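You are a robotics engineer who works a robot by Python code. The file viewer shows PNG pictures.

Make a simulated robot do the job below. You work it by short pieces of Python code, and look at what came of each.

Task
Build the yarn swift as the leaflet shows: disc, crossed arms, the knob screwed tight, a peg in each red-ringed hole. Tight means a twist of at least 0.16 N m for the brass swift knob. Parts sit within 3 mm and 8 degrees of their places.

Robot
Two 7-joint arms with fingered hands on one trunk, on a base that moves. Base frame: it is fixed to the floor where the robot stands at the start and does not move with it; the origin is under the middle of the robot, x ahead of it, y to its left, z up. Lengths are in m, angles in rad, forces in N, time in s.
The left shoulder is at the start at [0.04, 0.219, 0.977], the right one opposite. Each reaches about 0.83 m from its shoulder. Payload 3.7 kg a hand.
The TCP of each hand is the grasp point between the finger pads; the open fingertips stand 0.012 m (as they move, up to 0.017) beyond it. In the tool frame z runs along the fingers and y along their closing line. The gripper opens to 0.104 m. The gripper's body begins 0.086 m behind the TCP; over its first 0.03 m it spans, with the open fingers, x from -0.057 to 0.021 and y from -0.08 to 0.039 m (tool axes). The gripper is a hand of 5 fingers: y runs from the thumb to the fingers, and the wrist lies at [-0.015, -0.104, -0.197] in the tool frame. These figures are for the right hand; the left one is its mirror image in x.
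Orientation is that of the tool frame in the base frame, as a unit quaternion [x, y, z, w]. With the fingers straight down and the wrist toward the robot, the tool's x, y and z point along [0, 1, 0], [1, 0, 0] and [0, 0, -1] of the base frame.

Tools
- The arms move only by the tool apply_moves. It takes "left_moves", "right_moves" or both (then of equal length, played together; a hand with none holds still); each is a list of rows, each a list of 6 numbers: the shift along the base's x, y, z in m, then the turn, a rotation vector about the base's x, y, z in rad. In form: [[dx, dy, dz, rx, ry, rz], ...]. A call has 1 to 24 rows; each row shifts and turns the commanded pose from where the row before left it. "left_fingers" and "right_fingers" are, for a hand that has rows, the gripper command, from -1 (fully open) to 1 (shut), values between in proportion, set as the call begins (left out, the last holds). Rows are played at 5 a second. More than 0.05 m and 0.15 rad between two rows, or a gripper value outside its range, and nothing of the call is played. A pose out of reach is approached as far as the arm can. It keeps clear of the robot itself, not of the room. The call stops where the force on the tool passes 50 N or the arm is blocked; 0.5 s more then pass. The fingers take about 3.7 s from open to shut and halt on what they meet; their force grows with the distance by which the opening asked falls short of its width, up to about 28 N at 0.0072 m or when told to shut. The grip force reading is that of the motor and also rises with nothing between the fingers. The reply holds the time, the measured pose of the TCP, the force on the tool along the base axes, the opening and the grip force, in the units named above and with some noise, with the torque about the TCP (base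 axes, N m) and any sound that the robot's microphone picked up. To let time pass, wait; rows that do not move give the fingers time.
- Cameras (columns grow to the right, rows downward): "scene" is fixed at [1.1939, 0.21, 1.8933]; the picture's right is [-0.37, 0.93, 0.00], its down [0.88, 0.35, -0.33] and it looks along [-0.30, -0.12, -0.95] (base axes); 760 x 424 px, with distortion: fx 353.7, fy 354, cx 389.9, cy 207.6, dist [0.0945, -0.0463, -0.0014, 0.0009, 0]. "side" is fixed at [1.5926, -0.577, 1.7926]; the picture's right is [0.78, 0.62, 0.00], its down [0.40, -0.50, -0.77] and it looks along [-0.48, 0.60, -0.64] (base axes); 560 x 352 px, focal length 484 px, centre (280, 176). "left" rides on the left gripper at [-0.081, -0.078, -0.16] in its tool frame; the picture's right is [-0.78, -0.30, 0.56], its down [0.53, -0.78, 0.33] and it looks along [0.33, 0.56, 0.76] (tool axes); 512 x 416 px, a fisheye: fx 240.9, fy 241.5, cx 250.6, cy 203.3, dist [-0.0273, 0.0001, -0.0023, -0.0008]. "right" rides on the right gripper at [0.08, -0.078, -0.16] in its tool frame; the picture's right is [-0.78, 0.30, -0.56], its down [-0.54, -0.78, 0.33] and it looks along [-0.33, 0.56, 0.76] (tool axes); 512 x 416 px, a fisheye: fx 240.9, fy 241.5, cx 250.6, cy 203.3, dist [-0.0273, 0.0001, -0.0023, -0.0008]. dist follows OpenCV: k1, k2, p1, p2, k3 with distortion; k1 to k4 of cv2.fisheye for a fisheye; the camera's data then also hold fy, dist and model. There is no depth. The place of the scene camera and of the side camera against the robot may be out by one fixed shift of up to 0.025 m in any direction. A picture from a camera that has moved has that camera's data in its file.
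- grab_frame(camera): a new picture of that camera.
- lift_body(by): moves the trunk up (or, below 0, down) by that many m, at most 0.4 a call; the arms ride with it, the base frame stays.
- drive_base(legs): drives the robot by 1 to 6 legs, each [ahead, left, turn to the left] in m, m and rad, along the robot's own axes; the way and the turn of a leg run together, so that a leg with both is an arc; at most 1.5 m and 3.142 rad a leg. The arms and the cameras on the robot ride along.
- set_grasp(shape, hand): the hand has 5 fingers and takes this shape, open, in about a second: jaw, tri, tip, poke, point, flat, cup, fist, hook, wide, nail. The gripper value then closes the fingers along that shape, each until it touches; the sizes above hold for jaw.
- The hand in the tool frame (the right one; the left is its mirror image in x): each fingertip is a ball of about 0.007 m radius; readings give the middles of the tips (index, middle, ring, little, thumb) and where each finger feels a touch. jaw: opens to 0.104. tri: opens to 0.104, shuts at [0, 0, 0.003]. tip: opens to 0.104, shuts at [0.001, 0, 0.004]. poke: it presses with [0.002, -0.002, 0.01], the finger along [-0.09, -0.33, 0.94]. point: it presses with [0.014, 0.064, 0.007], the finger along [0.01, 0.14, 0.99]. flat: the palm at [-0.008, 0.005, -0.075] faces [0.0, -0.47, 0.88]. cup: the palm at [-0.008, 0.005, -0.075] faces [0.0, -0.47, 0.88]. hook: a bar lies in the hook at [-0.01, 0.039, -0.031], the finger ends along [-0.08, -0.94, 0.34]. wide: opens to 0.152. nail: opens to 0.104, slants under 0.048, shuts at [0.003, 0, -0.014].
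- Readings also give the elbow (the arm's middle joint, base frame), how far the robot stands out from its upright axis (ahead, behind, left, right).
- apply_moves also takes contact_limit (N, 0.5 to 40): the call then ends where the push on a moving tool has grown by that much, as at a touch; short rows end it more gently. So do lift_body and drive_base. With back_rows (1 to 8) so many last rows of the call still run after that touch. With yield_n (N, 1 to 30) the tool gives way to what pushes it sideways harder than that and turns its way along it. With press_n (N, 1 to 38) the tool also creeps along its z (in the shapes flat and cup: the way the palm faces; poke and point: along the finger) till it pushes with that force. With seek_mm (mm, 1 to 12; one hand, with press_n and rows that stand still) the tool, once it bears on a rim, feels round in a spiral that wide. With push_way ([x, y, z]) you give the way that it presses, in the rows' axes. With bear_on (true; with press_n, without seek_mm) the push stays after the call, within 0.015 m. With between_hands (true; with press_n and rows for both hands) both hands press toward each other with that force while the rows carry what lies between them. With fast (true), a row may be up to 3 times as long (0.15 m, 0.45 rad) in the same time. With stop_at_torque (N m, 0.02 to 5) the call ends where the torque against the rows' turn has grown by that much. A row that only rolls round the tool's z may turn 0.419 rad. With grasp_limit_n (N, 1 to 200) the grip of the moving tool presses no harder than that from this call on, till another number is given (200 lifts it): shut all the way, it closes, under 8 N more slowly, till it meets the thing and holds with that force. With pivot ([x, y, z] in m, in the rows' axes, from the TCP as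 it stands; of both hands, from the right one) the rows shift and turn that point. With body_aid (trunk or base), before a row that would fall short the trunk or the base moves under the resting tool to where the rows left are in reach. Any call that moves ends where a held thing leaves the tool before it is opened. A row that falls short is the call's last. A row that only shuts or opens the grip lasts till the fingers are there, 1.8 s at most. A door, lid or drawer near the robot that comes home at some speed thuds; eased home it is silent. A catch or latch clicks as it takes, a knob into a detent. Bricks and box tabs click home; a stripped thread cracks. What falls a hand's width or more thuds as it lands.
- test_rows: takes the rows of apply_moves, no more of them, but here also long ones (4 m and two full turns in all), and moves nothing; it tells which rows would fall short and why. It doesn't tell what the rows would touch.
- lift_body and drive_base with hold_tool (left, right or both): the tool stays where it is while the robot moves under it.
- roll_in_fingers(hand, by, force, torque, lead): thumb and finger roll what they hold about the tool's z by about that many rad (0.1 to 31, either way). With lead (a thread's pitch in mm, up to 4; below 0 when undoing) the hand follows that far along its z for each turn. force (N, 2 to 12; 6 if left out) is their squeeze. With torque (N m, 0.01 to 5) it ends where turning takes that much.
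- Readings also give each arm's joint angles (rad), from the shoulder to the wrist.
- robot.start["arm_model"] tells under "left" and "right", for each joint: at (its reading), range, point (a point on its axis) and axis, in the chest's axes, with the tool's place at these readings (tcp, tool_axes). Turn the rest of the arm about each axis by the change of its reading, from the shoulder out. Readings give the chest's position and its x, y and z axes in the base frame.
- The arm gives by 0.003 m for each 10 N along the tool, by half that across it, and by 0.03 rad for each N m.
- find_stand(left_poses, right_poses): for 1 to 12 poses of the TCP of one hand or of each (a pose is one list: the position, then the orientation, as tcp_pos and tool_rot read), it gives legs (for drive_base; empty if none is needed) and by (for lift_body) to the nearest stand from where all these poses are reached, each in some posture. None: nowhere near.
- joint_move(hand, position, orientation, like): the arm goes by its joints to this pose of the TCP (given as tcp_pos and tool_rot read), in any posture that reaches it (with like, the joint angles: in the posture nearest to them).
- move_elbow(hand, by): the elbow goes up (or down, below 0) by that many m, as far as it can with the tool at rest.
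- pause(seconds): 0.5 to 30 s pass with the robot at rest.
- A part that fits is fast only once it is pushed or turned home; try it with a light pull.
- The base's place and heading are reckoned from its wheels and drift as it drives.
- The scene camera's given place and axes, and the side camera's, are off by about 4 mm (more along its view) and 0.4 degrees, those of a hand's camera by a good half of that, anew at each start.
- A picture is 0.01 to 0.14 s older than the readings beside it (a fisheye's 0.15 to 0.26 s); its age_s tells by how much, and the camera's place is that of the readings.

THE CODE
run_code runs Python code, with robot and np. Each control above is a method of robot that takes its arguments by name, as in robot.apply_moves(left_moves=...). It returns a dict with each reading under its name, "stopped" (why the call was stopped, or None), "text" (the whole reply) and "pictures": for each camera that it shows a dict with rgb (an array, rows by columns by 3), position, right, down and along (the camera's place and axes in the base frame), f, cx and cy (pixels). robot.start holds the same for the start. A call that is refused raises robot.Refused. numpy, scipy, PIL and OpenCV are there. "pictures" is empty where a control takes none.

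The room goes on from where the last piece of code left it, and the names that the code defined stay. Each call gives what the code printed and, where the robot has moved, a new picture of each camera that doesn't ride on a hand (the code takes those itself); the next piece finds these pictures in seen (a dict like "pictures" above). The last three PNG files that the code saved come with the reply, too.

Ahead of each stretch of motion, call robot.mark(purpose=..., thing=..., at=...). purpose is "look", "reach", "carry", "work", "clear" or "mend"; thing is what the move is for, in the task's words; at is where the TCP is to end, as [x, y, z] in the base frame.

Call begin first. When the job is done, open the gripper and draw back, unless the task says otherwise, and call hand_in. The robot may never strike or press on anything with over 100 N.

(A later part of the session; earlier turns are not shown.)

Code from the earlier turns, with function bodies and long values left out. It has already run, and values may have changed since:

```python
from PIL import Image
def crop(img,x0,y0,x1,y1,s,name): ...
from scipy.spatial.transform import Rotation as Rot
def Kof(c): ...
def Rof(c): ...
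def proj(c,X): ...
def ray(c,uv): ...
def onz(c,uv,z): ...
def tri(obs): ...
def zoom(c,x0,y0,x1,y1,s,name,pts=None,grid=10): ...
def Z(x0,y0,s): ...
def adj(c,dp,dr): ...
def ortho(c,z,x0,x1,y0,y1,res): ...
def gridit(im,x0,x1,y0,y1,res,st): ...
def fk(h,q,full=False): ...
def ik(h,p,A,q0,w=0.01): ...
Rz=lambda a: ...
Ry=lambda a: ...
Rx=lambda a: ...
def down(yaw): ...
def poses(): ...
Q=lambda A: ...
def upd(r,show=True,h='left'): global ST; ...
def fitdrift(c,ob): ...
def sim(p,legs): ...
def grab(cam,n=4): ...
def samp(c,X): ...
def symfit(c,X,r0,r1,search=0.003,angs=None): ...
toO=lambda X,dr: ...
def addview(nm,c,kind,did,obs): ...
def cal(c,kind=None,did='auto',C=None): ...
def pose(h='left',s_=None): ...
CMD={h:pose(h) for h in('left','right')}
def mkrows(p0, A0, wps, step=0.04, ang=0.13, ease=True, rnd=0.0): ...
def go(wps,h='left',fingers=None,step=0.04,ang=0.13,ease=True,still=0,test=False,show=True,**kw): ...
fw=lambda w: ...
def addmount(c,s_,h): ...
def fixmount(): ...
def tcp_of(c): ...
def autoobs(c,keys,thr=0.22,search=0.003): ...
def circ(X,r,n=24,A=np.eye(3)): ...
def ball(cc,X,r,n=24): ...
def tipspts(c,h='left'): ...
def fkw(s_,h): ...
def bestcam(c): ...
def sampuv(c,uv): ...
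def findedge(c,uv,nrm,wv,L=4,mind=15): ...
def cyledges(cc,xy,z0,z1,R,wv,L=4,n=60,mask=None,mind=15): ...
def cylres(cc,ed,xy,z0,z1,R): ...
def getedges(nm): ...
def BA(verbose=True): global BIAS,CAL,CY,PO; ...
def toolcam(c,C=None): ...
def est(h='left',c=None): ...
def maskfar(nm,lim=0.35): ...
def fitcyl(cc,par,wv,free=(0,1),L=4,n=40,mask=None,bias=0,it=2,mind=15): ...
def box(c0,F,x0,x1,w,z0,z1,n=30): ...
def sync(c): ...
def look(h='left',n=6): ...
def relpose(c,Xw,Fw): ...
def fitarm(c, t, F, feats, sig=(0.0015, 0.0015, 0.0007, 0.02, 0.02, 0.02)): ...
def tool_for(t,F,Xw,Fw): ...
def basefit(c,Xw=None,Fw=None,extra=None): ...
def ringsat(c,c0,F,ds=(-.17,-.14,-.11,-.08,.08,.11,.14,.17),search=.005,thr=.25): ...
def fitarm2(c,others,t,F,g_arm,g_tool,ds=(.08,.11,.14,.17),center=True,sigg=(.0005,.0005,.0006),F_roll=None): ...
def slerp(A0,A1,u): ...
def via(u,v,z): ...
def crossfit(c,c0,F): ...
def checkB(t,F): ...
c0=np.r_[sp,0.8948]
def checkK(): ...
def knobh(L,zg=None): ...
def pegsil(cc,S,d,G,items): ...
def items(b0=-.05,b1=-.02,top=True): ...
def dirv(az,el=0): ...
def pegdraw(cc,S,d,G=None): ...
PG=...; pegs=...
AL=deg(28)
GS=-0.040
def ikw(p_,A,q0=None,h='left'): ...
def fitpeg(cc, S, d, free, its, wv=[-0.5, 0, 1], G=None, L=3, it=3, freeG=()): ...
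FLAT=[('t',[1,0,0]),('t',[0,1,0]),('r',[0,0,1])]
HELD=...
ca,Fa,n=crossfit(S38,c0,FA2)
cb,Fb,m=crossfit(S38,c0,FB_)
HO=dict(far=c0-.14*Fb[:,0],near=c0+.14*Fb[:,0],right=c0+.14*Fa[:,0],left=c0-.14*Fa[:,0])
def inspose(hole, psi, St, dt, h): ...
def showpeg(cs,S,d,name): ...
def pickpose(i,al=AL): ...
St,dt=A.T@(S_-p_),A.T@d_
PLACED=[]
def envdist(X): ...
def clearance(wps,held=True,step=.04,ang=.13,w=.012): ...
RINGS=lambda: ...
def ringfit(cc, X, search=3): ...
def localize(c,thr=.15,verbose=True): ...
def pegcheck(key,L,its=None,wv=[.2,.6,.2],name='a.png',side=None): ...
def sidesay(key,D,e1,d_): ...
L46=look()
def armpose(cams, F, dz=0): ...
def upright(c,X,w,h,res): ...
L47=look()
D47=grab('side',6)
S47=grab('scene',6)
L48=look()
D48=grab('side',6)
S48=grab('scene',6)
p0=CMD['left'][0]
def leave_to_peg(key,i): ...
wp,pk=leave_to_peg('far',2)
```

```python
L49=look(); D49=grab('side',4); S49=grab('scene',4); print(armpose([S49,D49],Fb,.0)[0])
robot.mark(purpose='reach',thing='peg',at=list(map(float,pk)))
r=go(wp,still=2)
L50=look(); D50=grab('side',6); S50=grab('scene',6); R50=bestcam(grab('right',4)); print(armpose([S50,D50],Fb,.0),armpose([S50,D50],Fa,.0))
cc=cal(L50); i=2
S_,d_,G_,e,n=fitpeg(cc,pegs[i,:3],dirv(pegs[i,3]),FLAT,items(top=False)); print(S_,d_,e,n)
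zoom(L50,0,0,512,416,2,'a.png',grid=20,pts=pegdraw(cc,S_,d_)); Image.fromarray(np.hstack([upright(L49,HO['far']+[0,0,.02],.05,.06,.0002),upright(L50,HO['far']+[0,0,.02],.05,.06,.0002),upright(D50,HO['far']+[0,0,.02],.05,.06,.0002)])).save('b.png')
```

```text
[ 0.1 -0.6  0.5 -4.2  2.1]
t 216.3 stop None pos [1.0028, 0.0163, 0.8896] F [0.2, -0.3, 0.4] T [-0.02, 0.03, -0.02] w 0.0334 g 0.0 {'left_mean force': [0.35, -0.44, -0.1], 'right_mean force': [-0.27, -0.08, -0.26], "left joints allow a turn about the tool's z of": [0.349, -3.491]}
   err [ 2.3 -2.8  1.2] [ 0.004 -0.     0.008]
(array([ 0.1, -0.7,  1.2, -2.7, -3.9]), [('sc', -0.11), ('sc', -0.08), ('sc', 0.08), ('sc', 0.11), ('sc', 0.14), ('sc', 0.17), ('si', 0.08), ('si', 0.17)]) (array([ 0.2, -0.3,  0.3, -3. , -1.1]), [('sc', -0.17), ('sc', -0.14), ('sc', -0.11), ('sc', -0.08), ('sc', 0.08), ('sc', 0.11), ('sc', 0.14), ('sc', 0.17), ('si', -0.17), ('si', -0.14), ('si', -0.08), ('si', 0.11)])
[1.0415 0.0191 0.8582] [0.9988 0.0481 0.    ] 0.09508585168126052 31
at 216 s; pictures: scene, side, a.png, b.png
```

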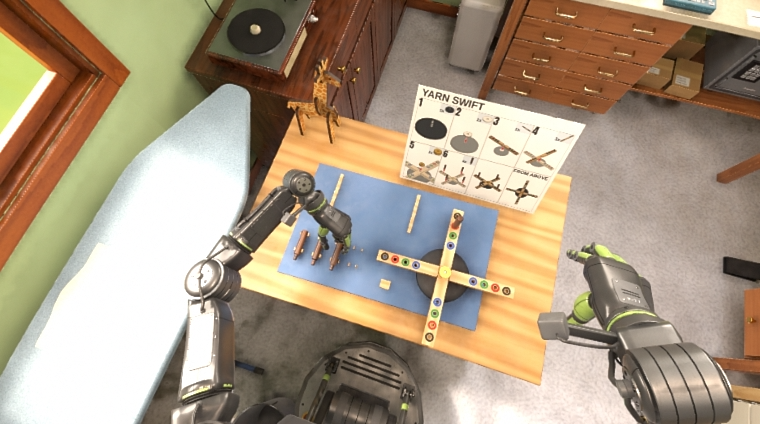

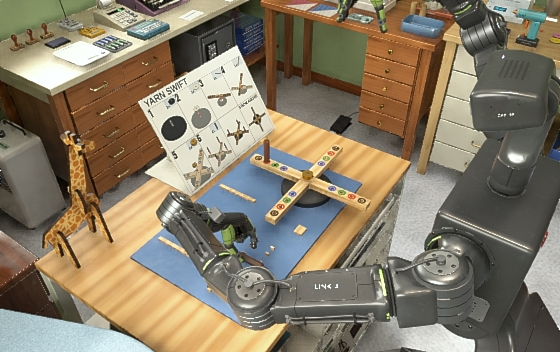

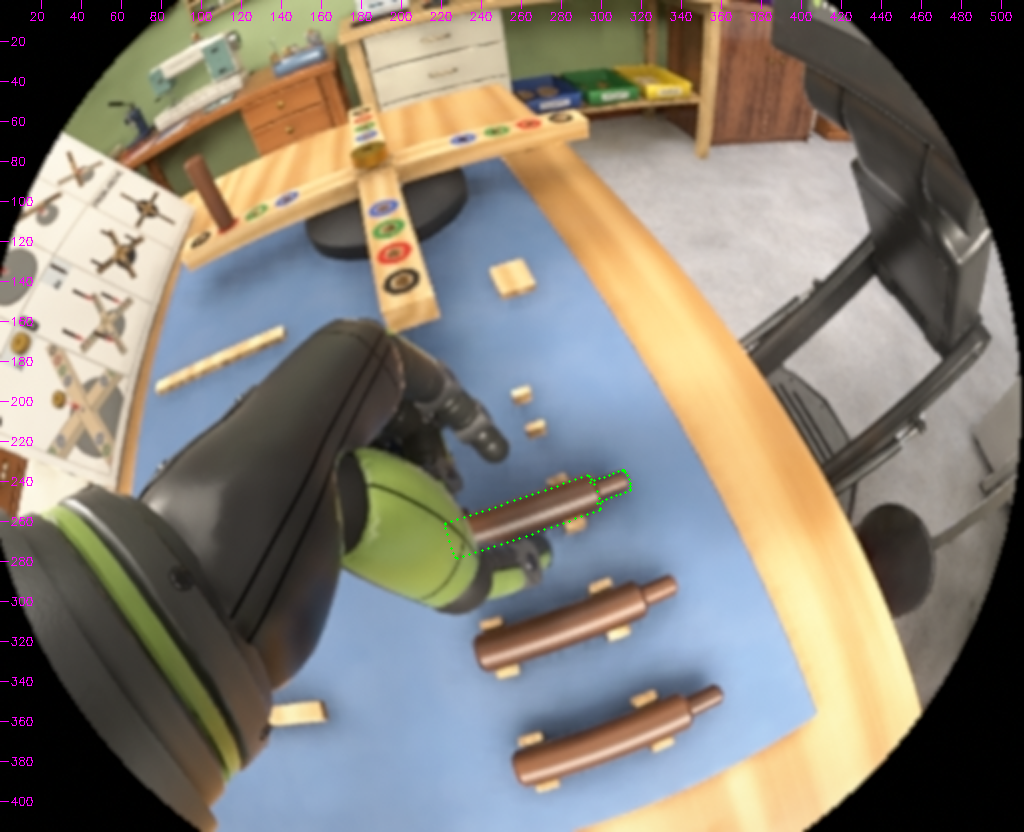

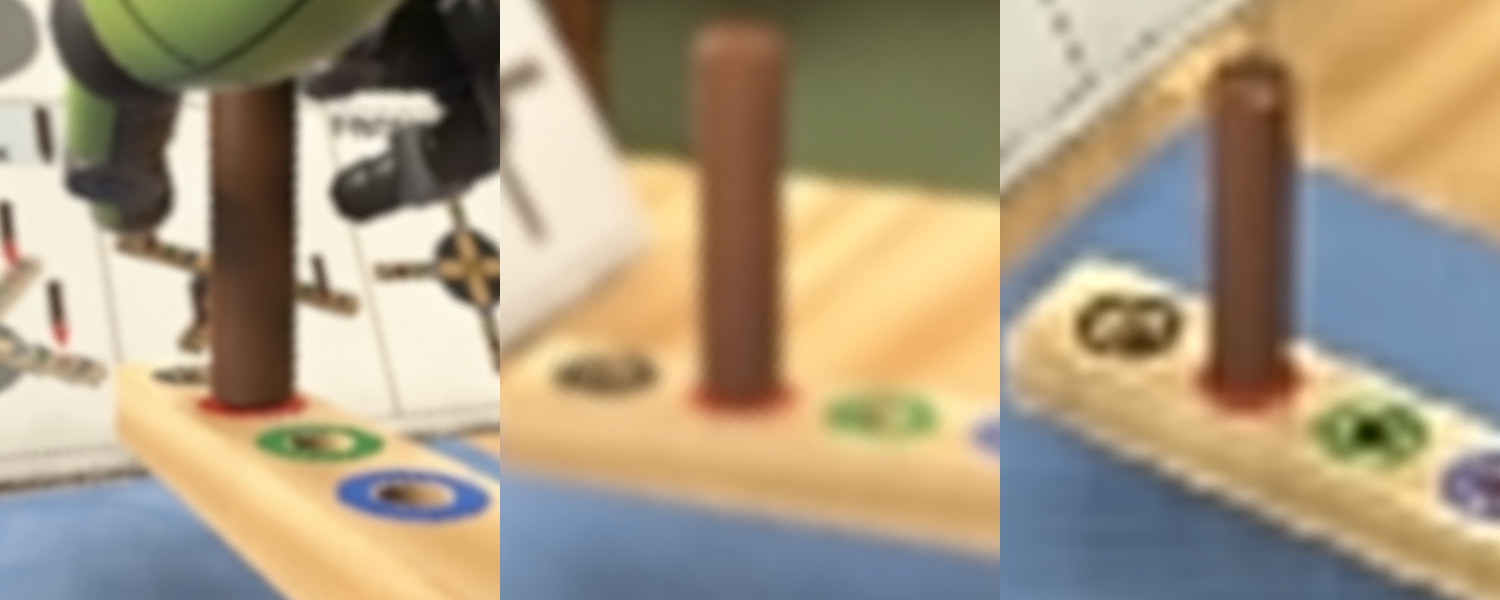

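```python
def pick(i,S_,d_):
    global St,dt
    pegs[i,:2]=S_[:2]; pegs[i,3]=np.arctan2(d_[1],d_[0]); pk,Ak=pickpose(i)
    robot.mark(purpose='reach',thing='peg',at=list(map(float,pk)))
    r=go([(pk+[0,0,0.001],Ak,0.010)],still=1)
    L=look(); cc=cal(L); p_,A=CMD['left']
    S_,d_,G_,e,n=fitpeg(cc,S_,d_,FLAT,items(top=False)); dlt=S_+d_*GS+[0,0,-0.001]-(p_+A@np.array([0,-0.0008,0.0036])); dlt-=d_*(dlt@d_); print('fit',e,n,'dlt',dlt)
    assert np.linalg.norm(dlt)<.0045 and n>20
    r=upd(robot.apply_moves(left_moves=[list(map(float,np.r_[dlt,0,0,0]))]))
    r=upd(robot.apply_moves(left_moves=[[0]*6]*2,left_fingers=1.0,grasp_limit_n=5)); print(r['left_fingertips'])
    L=look(); cc=cal(L); p_,A=CMD['left']
    S_,d_,G_,e,n=fitpeg(cc,S_,d_,FLAT,HELD); St,dt=A.T@(S_-p_),A.T@d_; print('grip point in tool',St+dt*GS,dt,e,n)
    assert .008<r['left_grip_width']<.0135 and r['left_grip_force']>4
def liftpeg(key,psi):
    global St,dt
    robot.mark(purpose='carry',thing='peg',at=list(map(float,inspose(HO[key],psi,St,dt,-.016)[0])))
    p0,A0=CMD['left']
    r=go([(p0+[0,0,0.003],None,0.003),(p0+[0,0,0.035],None,0.008)],ease=False,still=1); assert not r['stopped']
    L=look(); cs=[L,bestcam(grab('right',4)),grab('scene',4),grab('side',4)]; p_,A=CMD['left']
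    S_,d_,G_,e,n=fitpeg(cal(L),p_+A@St,A@dt,FLAT,HELD); St,dt=A.T@(S_-p_),A.T@d_; print('now',St+dt*GS,dt,e,n)
    showpeg(cs,S_,d_,'a.png')
pick(2,S_,d_); liftpeg('right',3.1)
def carrypath(key,psi):
    ph,Ah=inspose(HO[key],psi,St,dt,0.02); p0,A0=CMD['left']; u=ph-p0; u[2]=0; u/=np.linalg.norm(u); m=(p0+ph)/2; m[2]=1.0
    wp=[(p0+u*.02+[0,0,0.055],slerp(A0,Ah,.15)),(m,slerp(A0,Ah,.55)),(ph-u*.018+[0,0,0.014],slerp(A0,Ah,.97)),(ph,Ah,.015)]
    clearance(wp); go(wp,test=True); return wp
wp=carrypath('right',3.1)
```

```text
t 217.5 stop None pos [0.9987, 0.0191, 0.8606] F [-0.4, 0.2, 0.5] T [0.01, 0.04, -0.03] w 0.0334 g 0.1 {'left_touch': [None, None, None, None, [0.0049, -0.027, 0.0122]], "left joints allow a turn about the tool's z of": [0.349, -3.491]}
   err [-1.1  1.2 -0.8] [-0.005 -0.002 -0.004]
fit 0.12481442754789919 28 dlt [-0.      0.0001 -0.0002]
t 217.8 stop None pos [0.9988, 0.0188, 0.8607] F [-0.9, 0.9, 0.7] T [-0.02, -0.02, -0.02] w 0.0332 g 0.1 {'left_touch': [None, None, None, None, [0.0053, -0.0266, 0.0119]], "left joints allow a turn about the tool's z of": [0.349, -3.491]}
t 219.5 stop None pos [0.9987, 0.019, 0.8607] F [-0.6, 2.1, 0.2] T [0.01, 0.0, -0.01] w 0.0115 g 2.7 {'left_mean force': [-0.09, 0.06, 0.7], 'left_touch': [[-0.0008, 0.0085, 0.0032], None, None, None, [0.0014, -0.0102, 0.0045]], 'right_mean force': [-0.11, 0.11, -0.01], "left joints allow a turn about the tool's z of": [0.349, -3.491]}
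[[-0.0012, 0.0133, 0.0038], [0.01, -0.0024, -0.0531], [0.0246, -0.0078, -0.0619], [0.0359, -0.007, -0.0673], [-0.0001, -0.0152, 0.003]]
grip point in tool [-0.001  -0.0006  0.0034] [-0.8823 -0.0006  0.4707] 0.09166102977157335 23
Traceback (most recent call last):
  File "code74", line 23, in <module>
    pick(2,S_,d_); liftpeg('right',3.1)
    ~~~~^^^^^^^^^
  File "code74", line 14, in pick
    assert .008<r['left_grip_width']<.0135 and r['left_grip_force']>4
           ^^^^^^^^^^^^^^^^^^^^^^^^^^^^^^^^^^^^^^^^^^^^^^^^^^^^^^^^^^
AssertionError
at 219 s; pictures: scene, side
```

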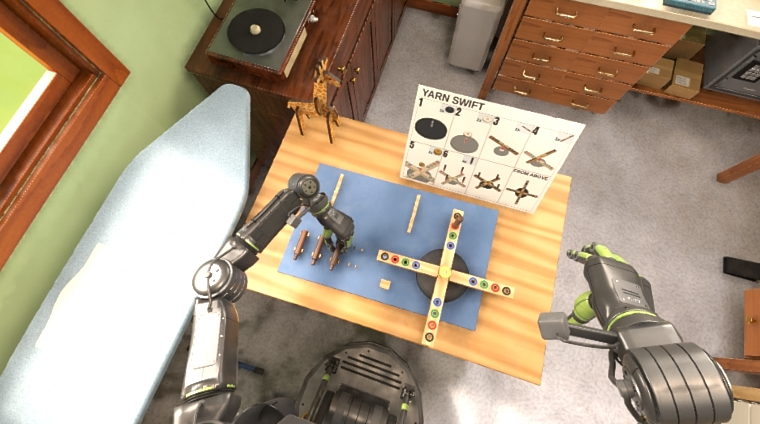

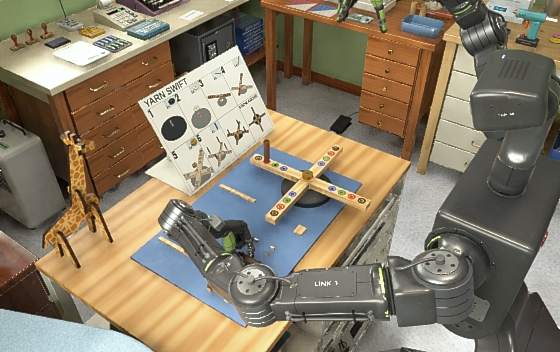

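```python
r=upd(robot.pause(seconds=0.5)); assert r['left_grip_force']>4
liftpeg('right',3.1)
def carrypath(key,psi):
    ph,Ah=inspose(HO[key],psi,St,dt,0.02); p0,A0=CMD['left']; u=ph-p0; u[2]=0; u/=np.linalg.norm(u); m=(p0+ph)/2; m[2]=1.0
    wp=[(p0+u*.02+[0,0,0.055],slerp(A0,Ah,.15)),(m,slerp(A0,Ah,.55)),(ph-u*.018+[0,0,0.014],slerp(A0,Ah,.97)),(ph,Ah,.015)]
    clearance(wp); go(wp,test=True); return wp
wp=carrypath('right',3.1)
```

```text
t 220.0 stop None pos [0.9987, 0.0188, 0.8609] F [-0.6, 0.9, 0.3] T [0.0, -0.02, 0.04] w 0.0105 g 3.2 {'left_mean force': [-0.33, 0.77, 0.58], 'left_touch': [[-0.0014, 0.0093, 0.0044], None, None, None, [0.0014, -0.0098, 0.0045]], 'right_mean force': [-0.11, -0.21, -0.05]}
Traceback (most recent call last):
  File "code75", line 2, in <module>
    r=upd(robot.pause(seconds=0.5)); assert r['left_grip_force']>4
                                            ^^^^^^^^^^^^^^^^^^^^^^
AssertionError
at 220 s; pictures: scene, side
```

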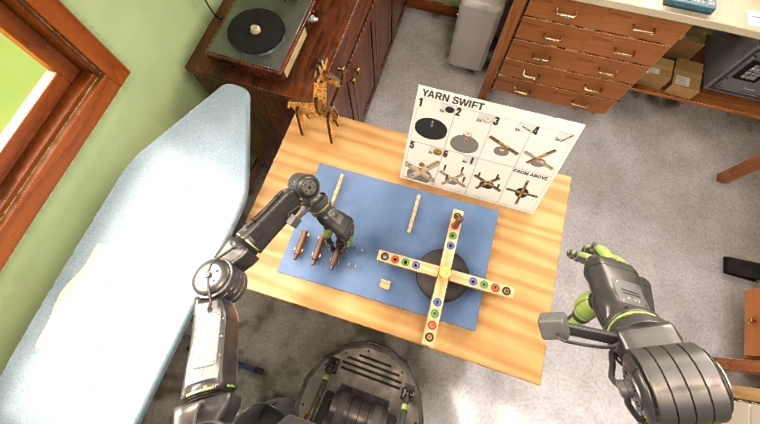

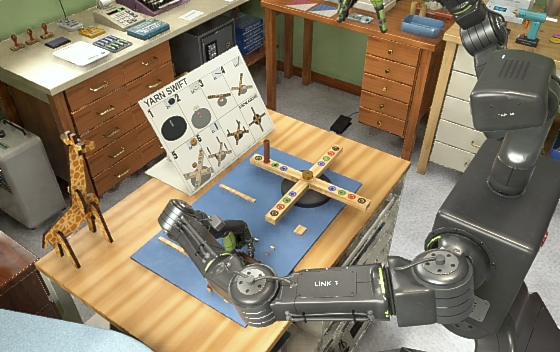

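```python
liftpeg('right',3.1)
def carrypath(key,psi):
    ph,Ah=inspose(HO[key],psi,St,dt,0.02); p0,A0=CMD['left']; u=ph-p0; u[2]=0; u/=np.linalg.norm(u); m=(p0+ph)/2; m[2]=1.0
    wp=[(p0+u*.02+[0,0,0.055],slerp(A0,Ah,.15)),(m,slerp(A0,Ah,.55)),(ph-u*.018+[0,0,0.014],slerp(A0,Ah,.97)),(ph,Ah,.015)]
    clearance(wp); go(wp,test=True); return wp
wp=carrypath('right',3.1)
```

```text
t 221.3 stop None pos [0.9985, 0.0178, 0.8938] F [0.1, 1.0, -0.6] T [-0.01, 0.01, -0.01] w 0.0117 g 3.0 {'left_touch': [[-0.0011, 0.0086, 0.0042], None, None, None, [-0.0007, -0.0084, 0.0033]], "left joints allow a turn about the tool's z of": [0.349, -3.491]}
   err [-0.1 -0.6 -1.9] [ 0.001 -0.001  0.   ]
now [-0.0012 -0.0005  0.0034] [-0.8822 -0.0155  0.4707] 0.130575372060602 23
15 margin 0.24 {'cam': (0.064, 'B', 14), 'index': (0.041, 'mat', 0), 'knuckle': (0.078, 'mat', 0), 'thumb': (0.041, 'mat', 0), 'thumb2': (0.082, 'mat', 0), 'palm': (0.083, 'mat', 0), 'wrist': (0.124, 'B', 14), 'j6': (0.134, 'B', 14), 'fore': (0.162, 'B', 14), 'elbow': (0.141, 'mat', 14), 'tip': (0.02, 'A', 14), 'top': (0.041, 'mat', 0)}
15 every row is in reach
left fingertips at the last pose, as now bent (base frame): [[0.959, 0.483, 0.972], [1.005, 0.464, 1.008], [1.004, 0.459, 1.026], [1.004, 0.459, 1.038], [0.959, 0.454, 0.973]]
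at 221 s; pictures: scene, side, a.png
```

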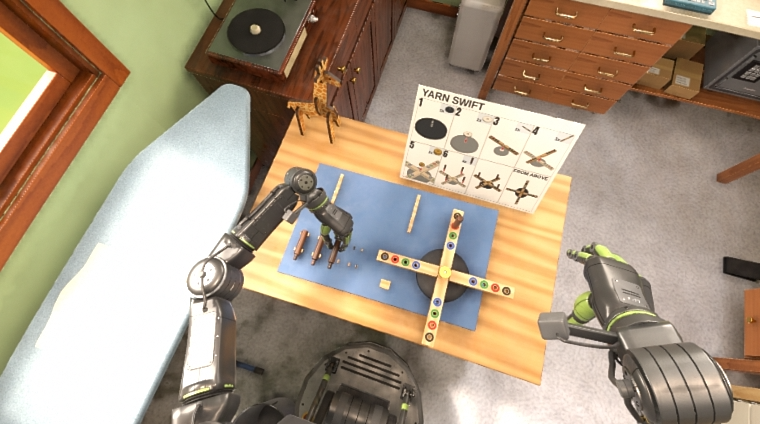

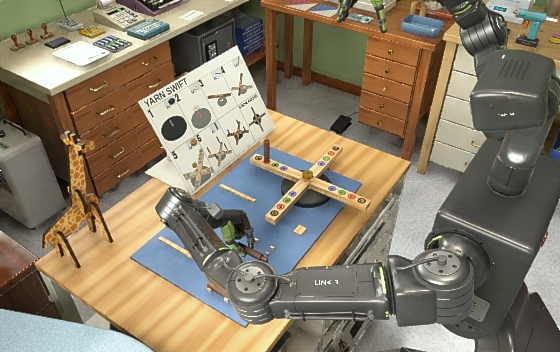

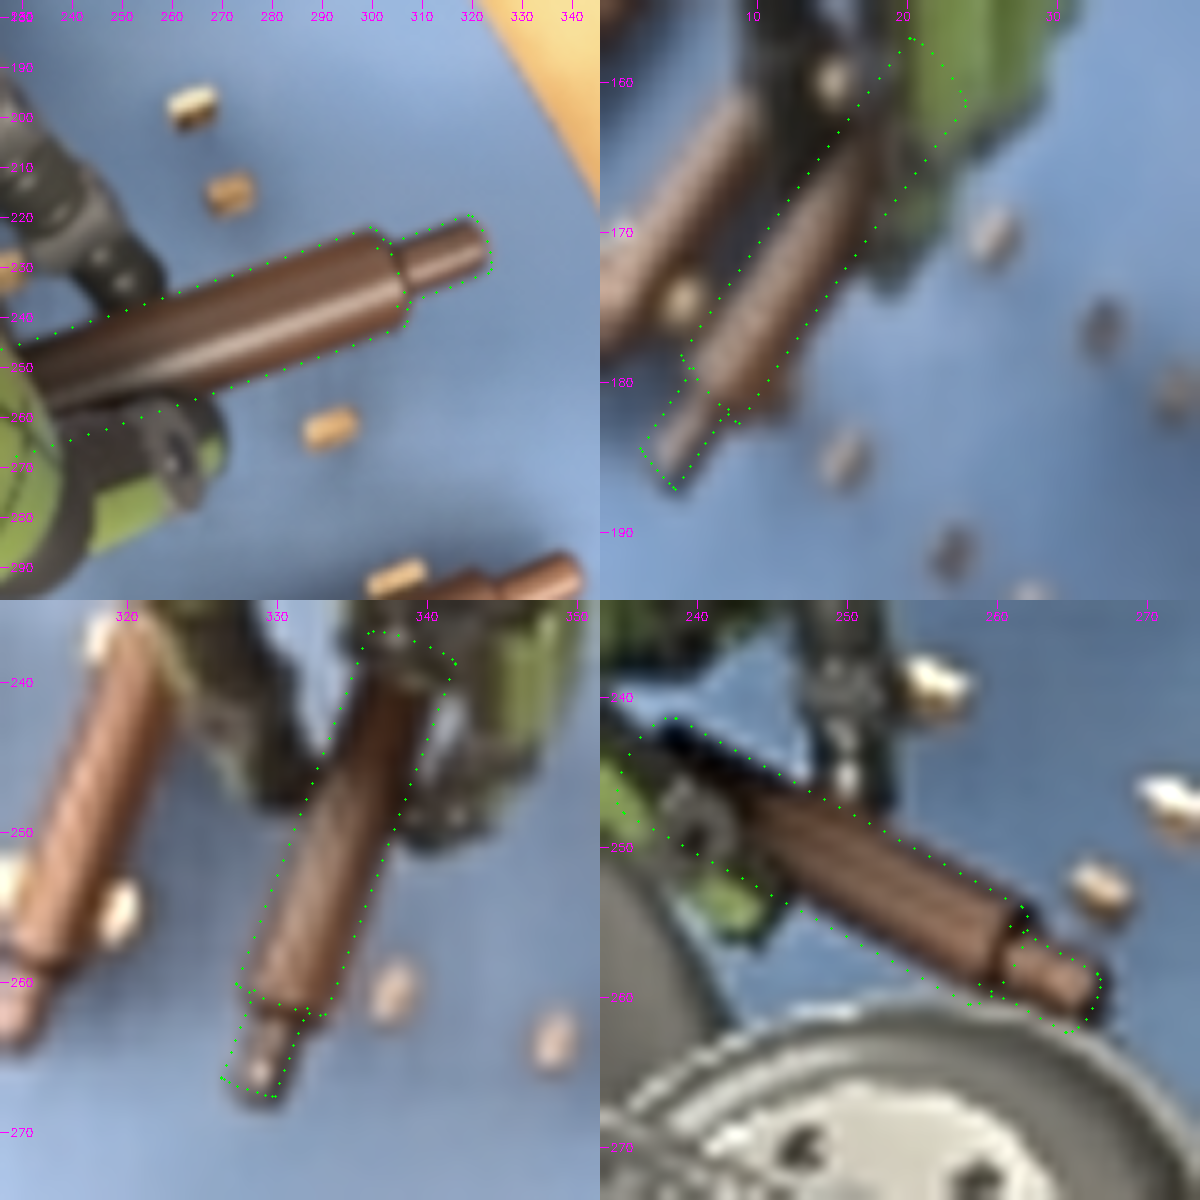

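```python
r=go(wp,still=2); print(r['left_joint angles'])
L51=look(); R51=bestcam(grab('right',4)); S51=grab('scene',4); D51=grab('side',6); p_,A=CMD['left']
e0,e1,d_=pegcheck('right',L51,side=D51); showpeg([L51,R51,S51,D51],p_+A@St,A@dt,'b.png')
```

```text
t 225.0 stop None pos [0.9628, 0.4683, 0.9745] F [0.3, 0.3, -0.7] T [-0.02, 0.0, 0.0] w 0.0122 g 3.1 {'left_mean force': [0.08, -0.06, -0.31], 'left_touch': [[-0.0008, 0.0091, 0.0038], None, None, None, [-0.0012, -0.0087, 0.0031]], 'right_mean force': [0.02, 0.14, 0.13], "left joints allow a turn about the tool's z of": [1.047, -1.047]}
   err [0.6 0.4 0. ] [ 0.002  0.    -0.004]
[1.442, -0.148, -1.574, 1.459, 0.358, -0.894, 0.005]
left rings 5 rms 0.11 [-0.6  1.4 -0.1  0.5 -0.  -0.3 -2.1  0.4]
tip-hole by grip pose [-0.2   1.76 19.86] refit [-0.16  2.49 19.87] axis [ 0.0008  0.0219 -0.9998] e 0.15 n 18 R 8.4 4.4
side rings 3 rms 0.04 [ 0.3  0.1 -0.   0.  -0.  -0.  -0.4  0.2]
at 225 s; pictures: scene, side, a.png, b.png
```

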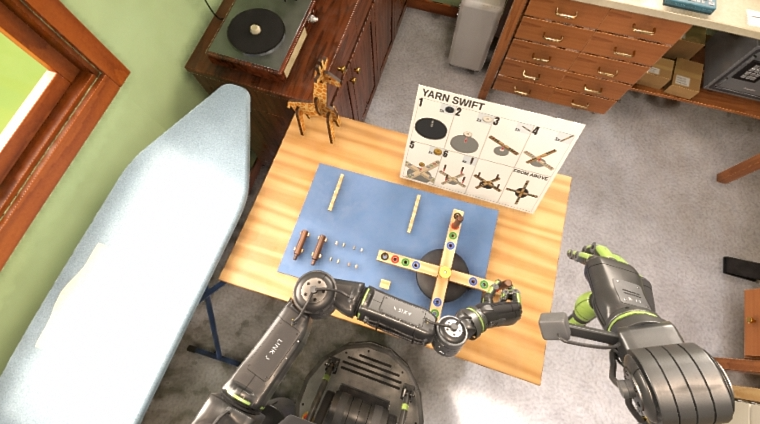

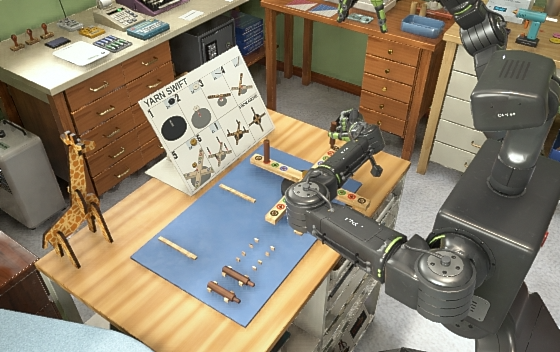

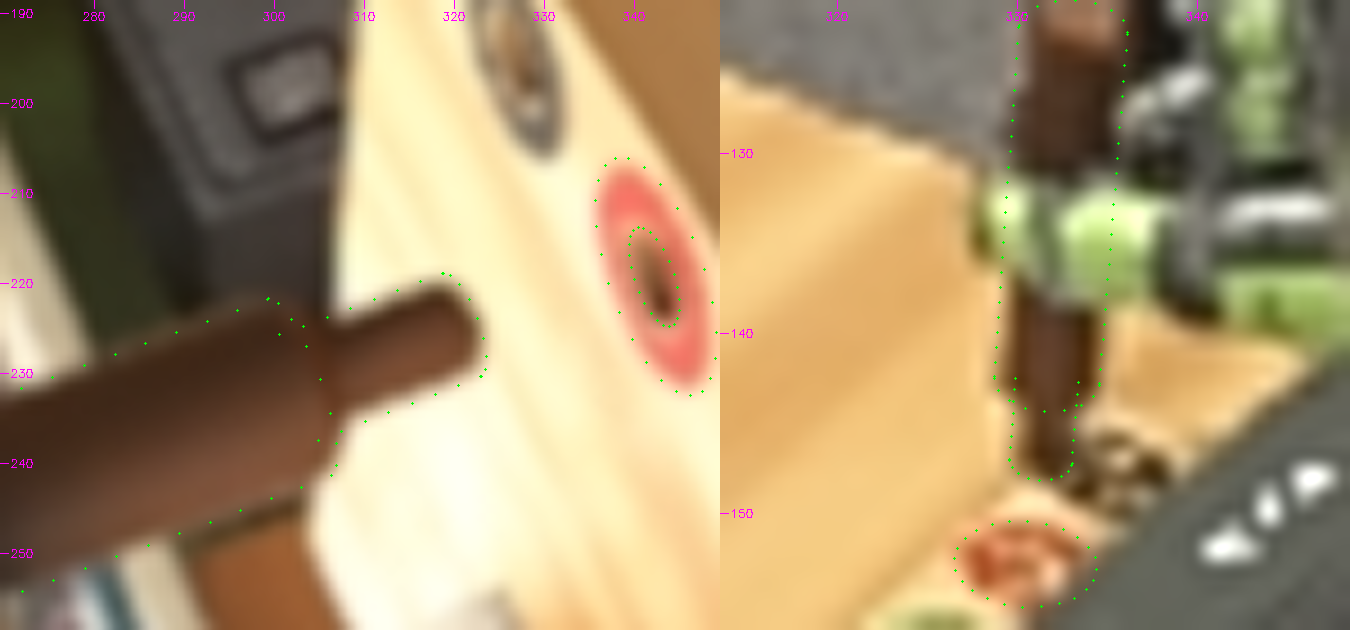

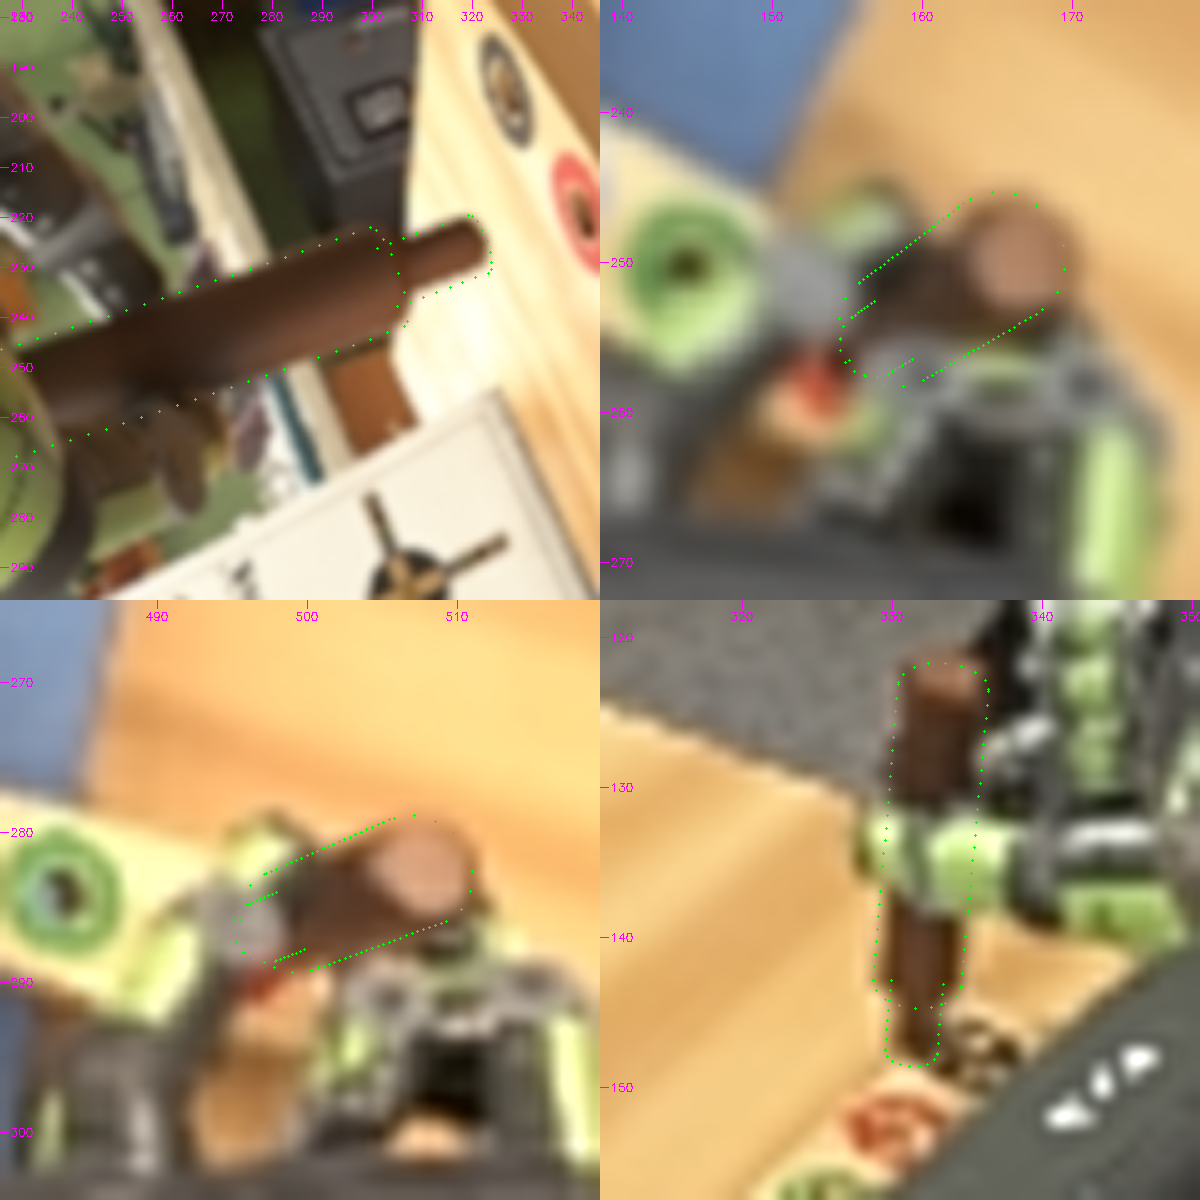

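```python
def approach(key,e0,e1,d_,h=0.003,gain=.7):
    global St,dt
    p_,A=CMD['left']; T=p_+A@(St+dt*PG['Lt'])+(e1-e0); dn=A@dt+gain*(d_-A@dt); dn/=np.linalg.norm(dn)
    dt=A.T@dn; St=A.T@(T-p_)-dt*PG['Lt']
    A1=Rot.from_rotvec(np.cross(dn,[0,0,-1.])).as_matrix()@A; p1=T-e1+[0,0,h]-A1@(St+dt*PG['Lt'])
    go([(p1+[0,0,(e1[2]-h)*.6],A1,0.006),(p1,A1,0.005)],ease=False,still=2)
    L=look(); D=grab('side',6); return pegcheck(key,L,side=D)
e0,e1,d_=approach('right',e0,e1,d_)
```

```text
t 226.4 stop None pos [0.9611, 0.4673, 0.958] F [0.6, -0.2, -0.5] T [-0.01, 0.0, 0.0] w 0.0121 g 3.1 {'left_mean force': [-0.47, 0.2, -0.01], 'left_touch': [[-0.0013, 0.0089, 0.0042], None, None, None, [-0.0005, -0.0083, 0.003]], 'right_mean force': [-0.03, 0.28, -0.28], "left joints allow a turn about the tool's z of": [1.047, -1.047]}
   err [-1.9  0.8  0.4] [-0.007 -0.001 -0.   ]
left rings 3 rms 0.20 [ 0.9  1.6 -0.   1.8 -0.1 -0.1 -9.8  0. ]
tip-hole by grip pose [-0.98  0.89  3.08] refit [-1.02 -0.12  3.09] axis [-0.0014 -0.0236 -0.9997] e 0.09 n 19 R 8.4 4.5
side rings 3 rms 0.04 [ 0.3  0.1 -0.   0.  -0.  -0.  -0.3  0.2]
at 226 s; pictures: scene, side, a.png
```

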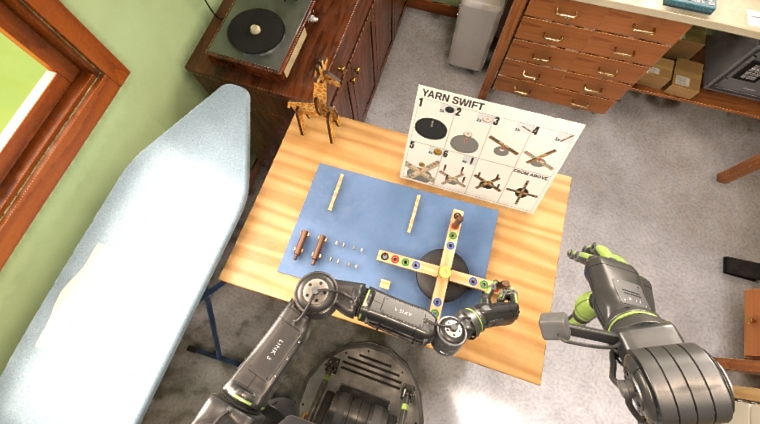

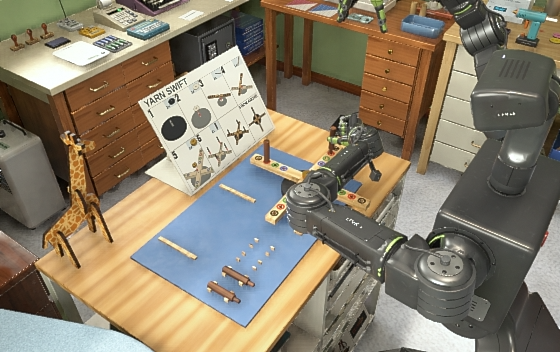

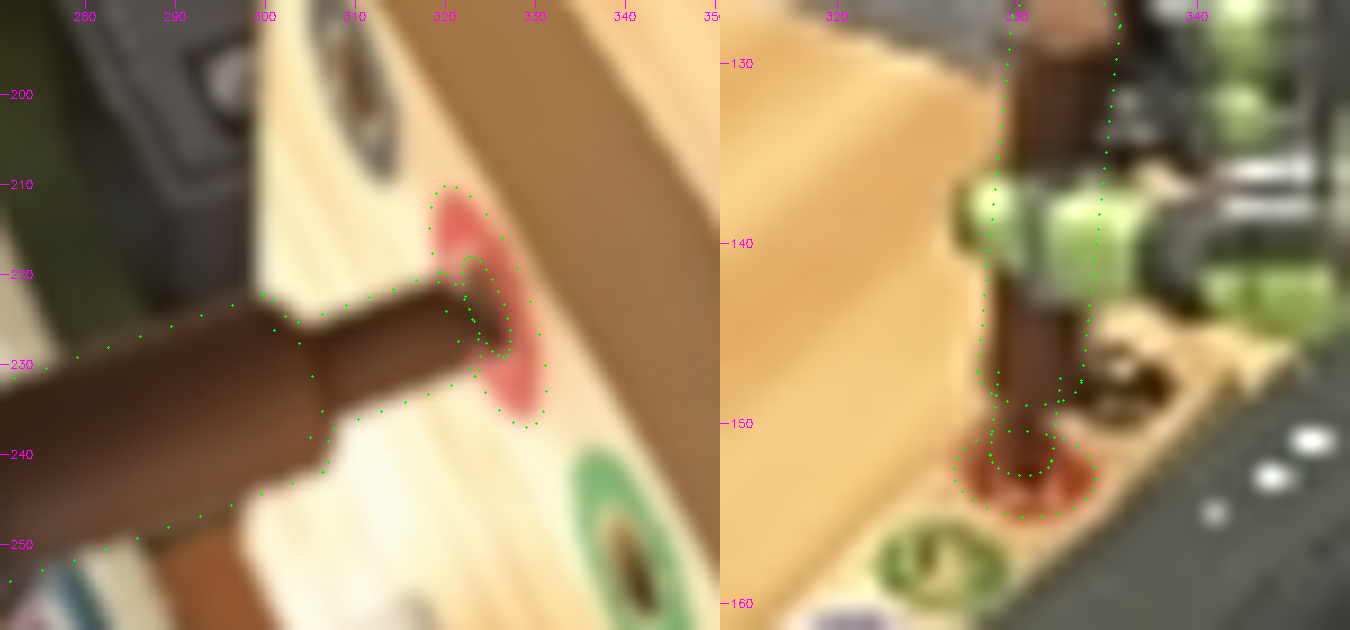

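```python
def after(key,name='a.png'):
    L=look(); D=grab('side',4); S=grab('scene',4); p_,A=CMD['left']; dep=(p_+A@(St+dt*PG['Lt'])-HO[key]); print('tip-hole',np.round(dep*1e3,1),'arm',armpose([S,D],Fa if key in('left','right') else Fb)[0])
    Image.fromarray(np.hstack([upright(L,HO[key]+[0,0,.012],.035,.035,.0001),upright(D,HO[key]+[0,0,.012],.035,.035,.0001)])).save(name); return dep
robot.mark(purpose='work',thing='peg',at=list(map(float,CMD['left'][0]-[0,0,.018])))
p0=CMD['left'][0]+[0.0006,0.0004,0]
r=go([(p0+[0,0,-0.001],None,0.0015),(p0+[0,0,-0.009],None,0.002)],ease=False,still=1,contact_limit=2.5)
dep=after('right')
```

```text
t 228.0 stop None pos [0.9634, 0.4692, 0.9506] F [-0.3, -0.3, 0.3] T [0.0, 0.01, 0.04] w 0.0121 g 3.6 {'left_touch': [[-0.0012, 0.0095, 0.0032], None, None, None, [-0.0014, -0.0092, 0.0036]], "left joints allow a turn about the tool's z of": [0.873, -1.047]}
   err [1.1 1.1 2.2] [-0.001 -0.002  0.   ]
tip-hole [ 1.2  0.2 -4.4] arm [ 0.2 -0.3  0.3 -2.3 -0.4]
at 228 s; pictures: scene, side, a.png
```

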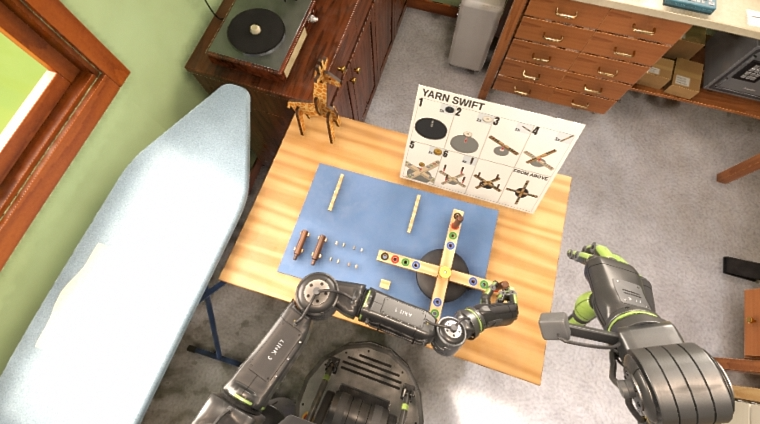

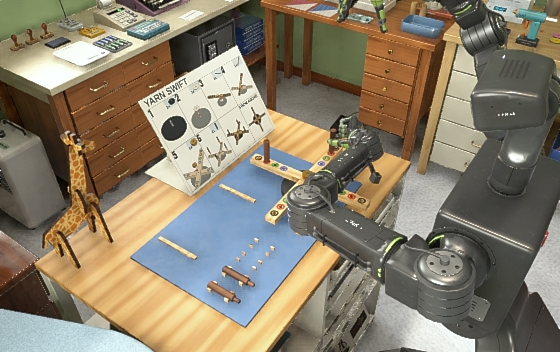

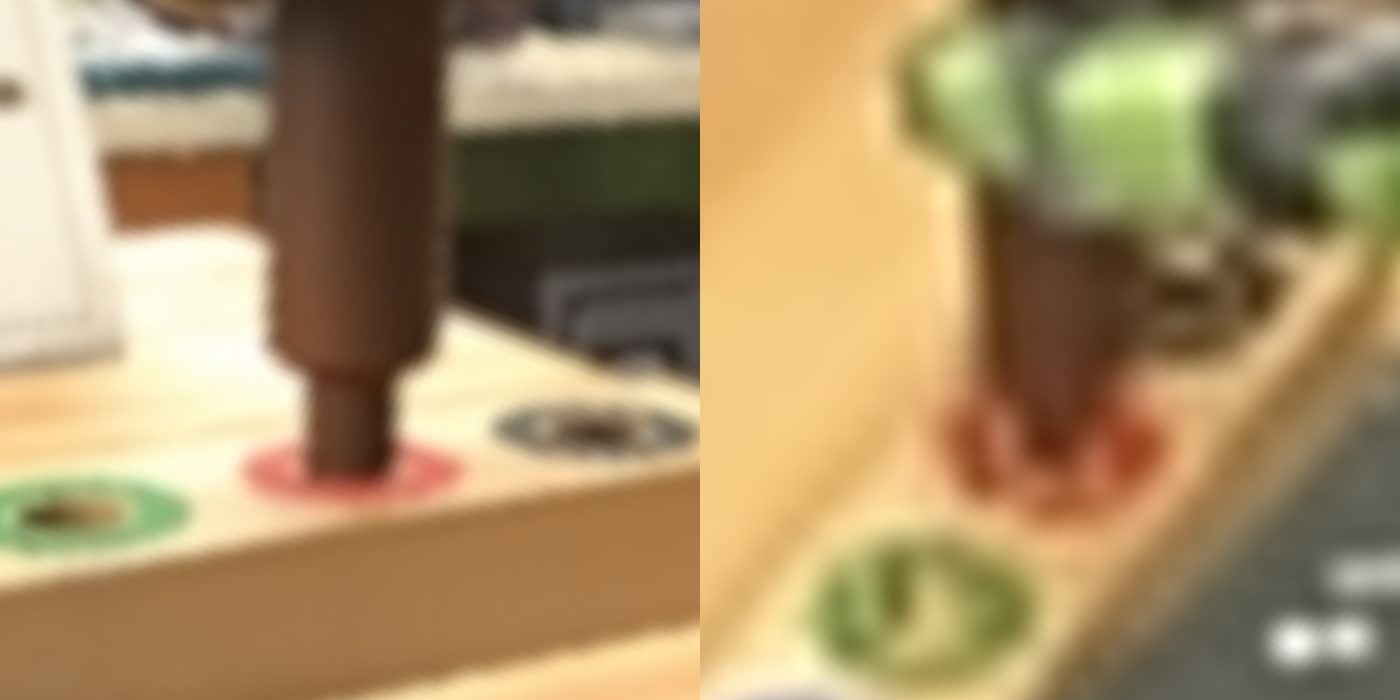

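```python
p0=CMD['left'][0]
r=go([(p0+[-0.0004,0,-0.0112],None,0.0025)],ease=False,still=1,contact_limit=3)
dep=after('right')
```

```text
t 229.4 stop None pos [0.9637, 0.4686, 0.9386] F [-0.3, 0.8, 0.4] T [0.01, -0.01, -0.01] w 0.0121 g 2.9 {'left_touch': [[-0.0007, 0.0089, 0.0045], None, None, None, [-0.001, -0.0093, 0.0044]], "left joints allow a turn about the tool's z of": [1.047, -1.047]}
   err [ 0.8 -0.  -0.2] [-0.001  0.002 -0.001]
tip-hole [  1.2  -0.7 -15.6] arm [ 0.2 -0.3  0.6 -2.  -4.1]
at 229 s; pictures: scene, side, a.png
```

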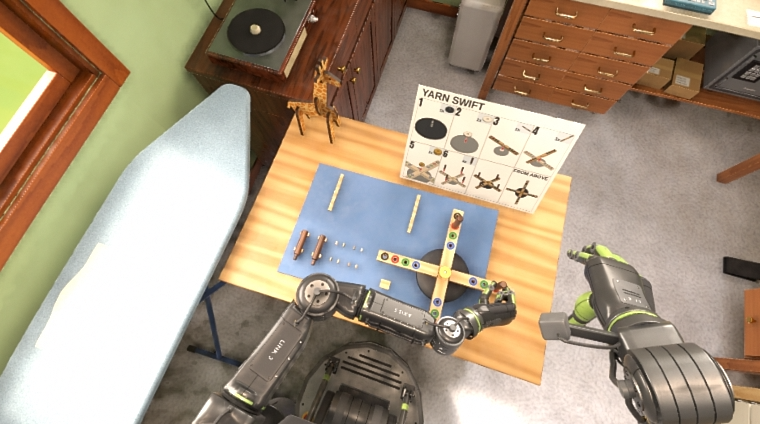

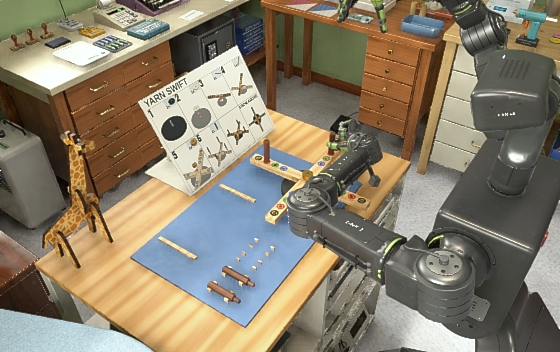

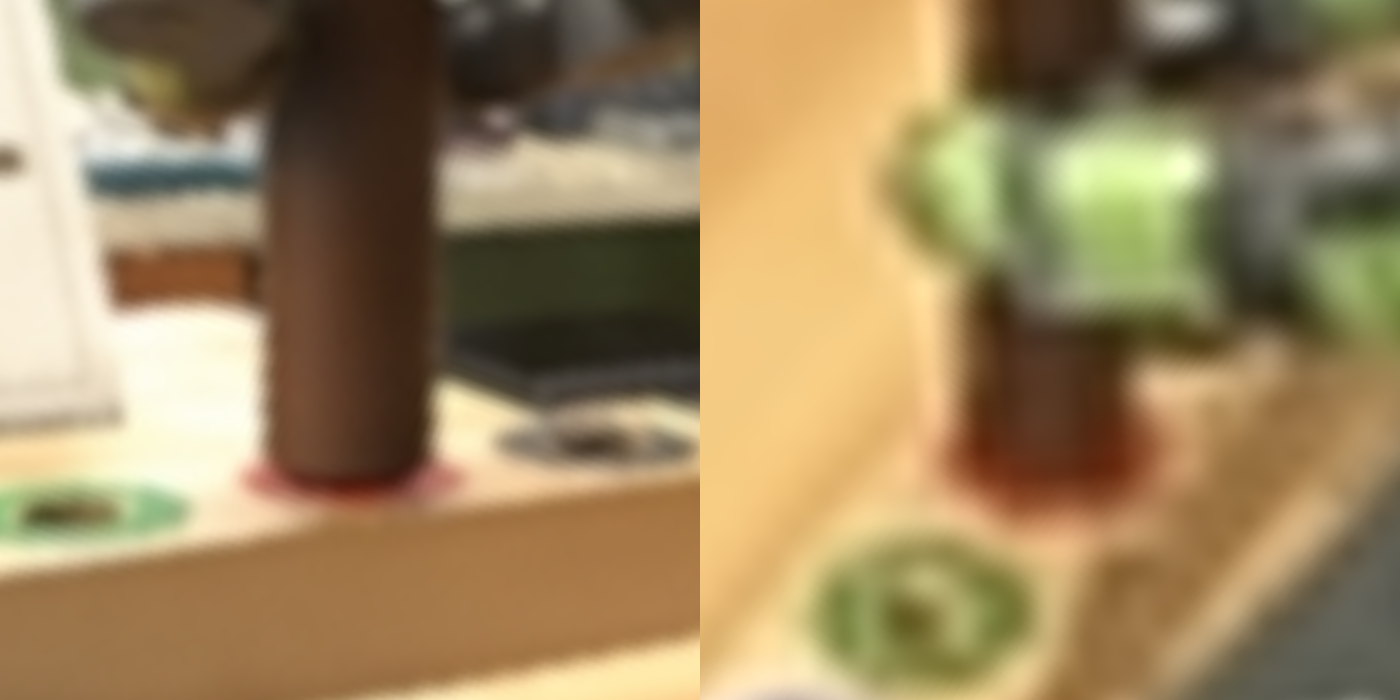

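```python
def pickpose(i,al=AL):
    d=dirv(pegs[i,3]); A=down(pegs[i,3]+np.pi/2)@Ry(-al); return pegs[i,:3]+d*GS+[0,0,-0.0005]-A@np.array([0,-0.0008,0.0036]),A
wp,pk=leave_to_peg('right',1)
```

```text
t 230.7 stop None pos [0.9636, 0.4684, 0.9385] F [-0.3, -0.1, 0.4] T [-0.01, 0.02, 0.0] w 0.0333 g 0.1 {'left_mean force': [0.01, 0.08, 0.07], 'right_mean force': [0.0, -0.11, 0.16], "left joints allow a turn about the tool's z of": [1.047, -1.047]}
18 margin 0.25 {'cam': (0.036, 'B', 0), 'index': (0.008, 'peg right', 0), 'knuckle': (0.037, 'peg right', 0), 'thumb': (0.006, 'peg right', 0), 'thumb2': (0.043, 'peg right', 0), 'palm': (0.034, 'peg right', 0), 'wrist': (0.096, 'B', 0), 'j6': (0.106, 'B', 0), 'fore': (0.14, 'mat', 0), 'elbow': (0.117, 'mat', 0)}
18 every row is in reach
left fingertips at the last pose, as now bent (base frame): [[1.004, -0.011, 0.885], [0.974, -0.041, 0.927], [0.956, -0.045, 0.927], [0.943, -0.047, 0.926], [1.007, -0.061, 0.886]]
at 231 s; pictures: scene, side
```

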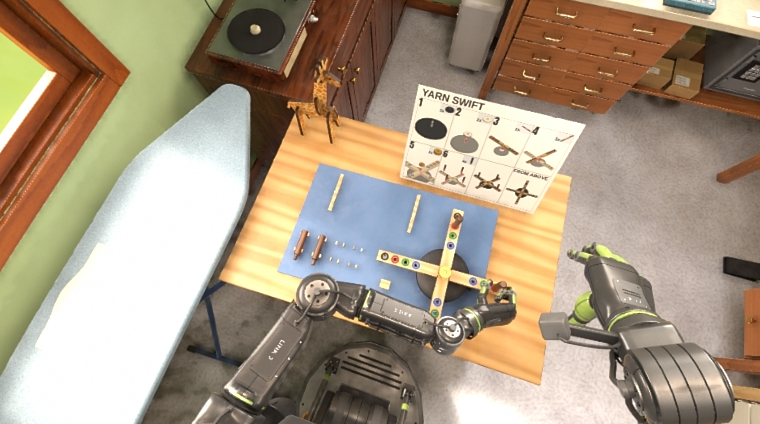

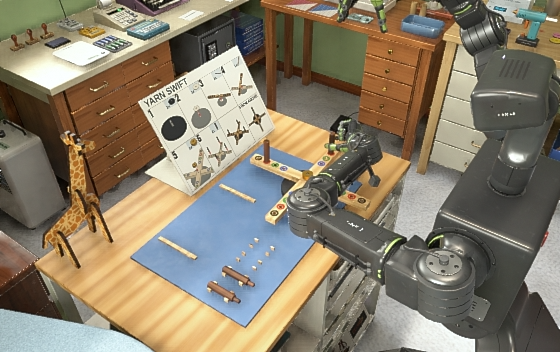

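```python
def arrive(i,wp,pk):
    robot.mark(purpose='reach',thing='peg',at=list(map(float,pk)))
    r=go(wp,still=2); print(r['left_joint angles'])
    L=look(); D=grab('side',6); S=grab('scene',6); print(armpose([S,D],Fb,.0)[0],armpose([S,D],Fa,.0)[0])
    cc=cal(L); S_,d_,G_,e,n=fitpeg(cc,pegs[i,:3],dirv(pegs[i,3]),FLAT,items(top=False)); print(S_,d_,e,n)
    zoom(L,0,0,512,416,2,'a.png',grid=20,pts=pegdraw(cc,S_,d_)); return S_,d_
S_,d_=arrive(1,wp,pk)
```

```text
t 235.4 stop None pos [1.0031, -0.0355, 0.8883] F [-0.5, -0.5, -0.1] T [-0.02, -0.04, 0.0] w 0.0323 g 0.1 {'left_mean force': [-0.1, -0.13, -0.17], 'right_mean force': [0.0, 0.27, 0.29], "left joints allow a turn about the tool's z of": [0.349, -3.491]}
   err [-0.5 -0.  -0.6] [-0.     0.004  0.001]
[1.333, 0.656, -1.297, 0.899, 2.105, -1.768, -1.082]
[ 0.1 -0.7  1.  -1.7 -3.5] [ 0.2 -0.3  0.6 -1.7 -0.3]
[ 1.0438 -0.0333  0.8582] [0.9989 0.0462 0.    ] 0.16595798425131864 31
at 235 s; pictures: scene, side, a.png
```

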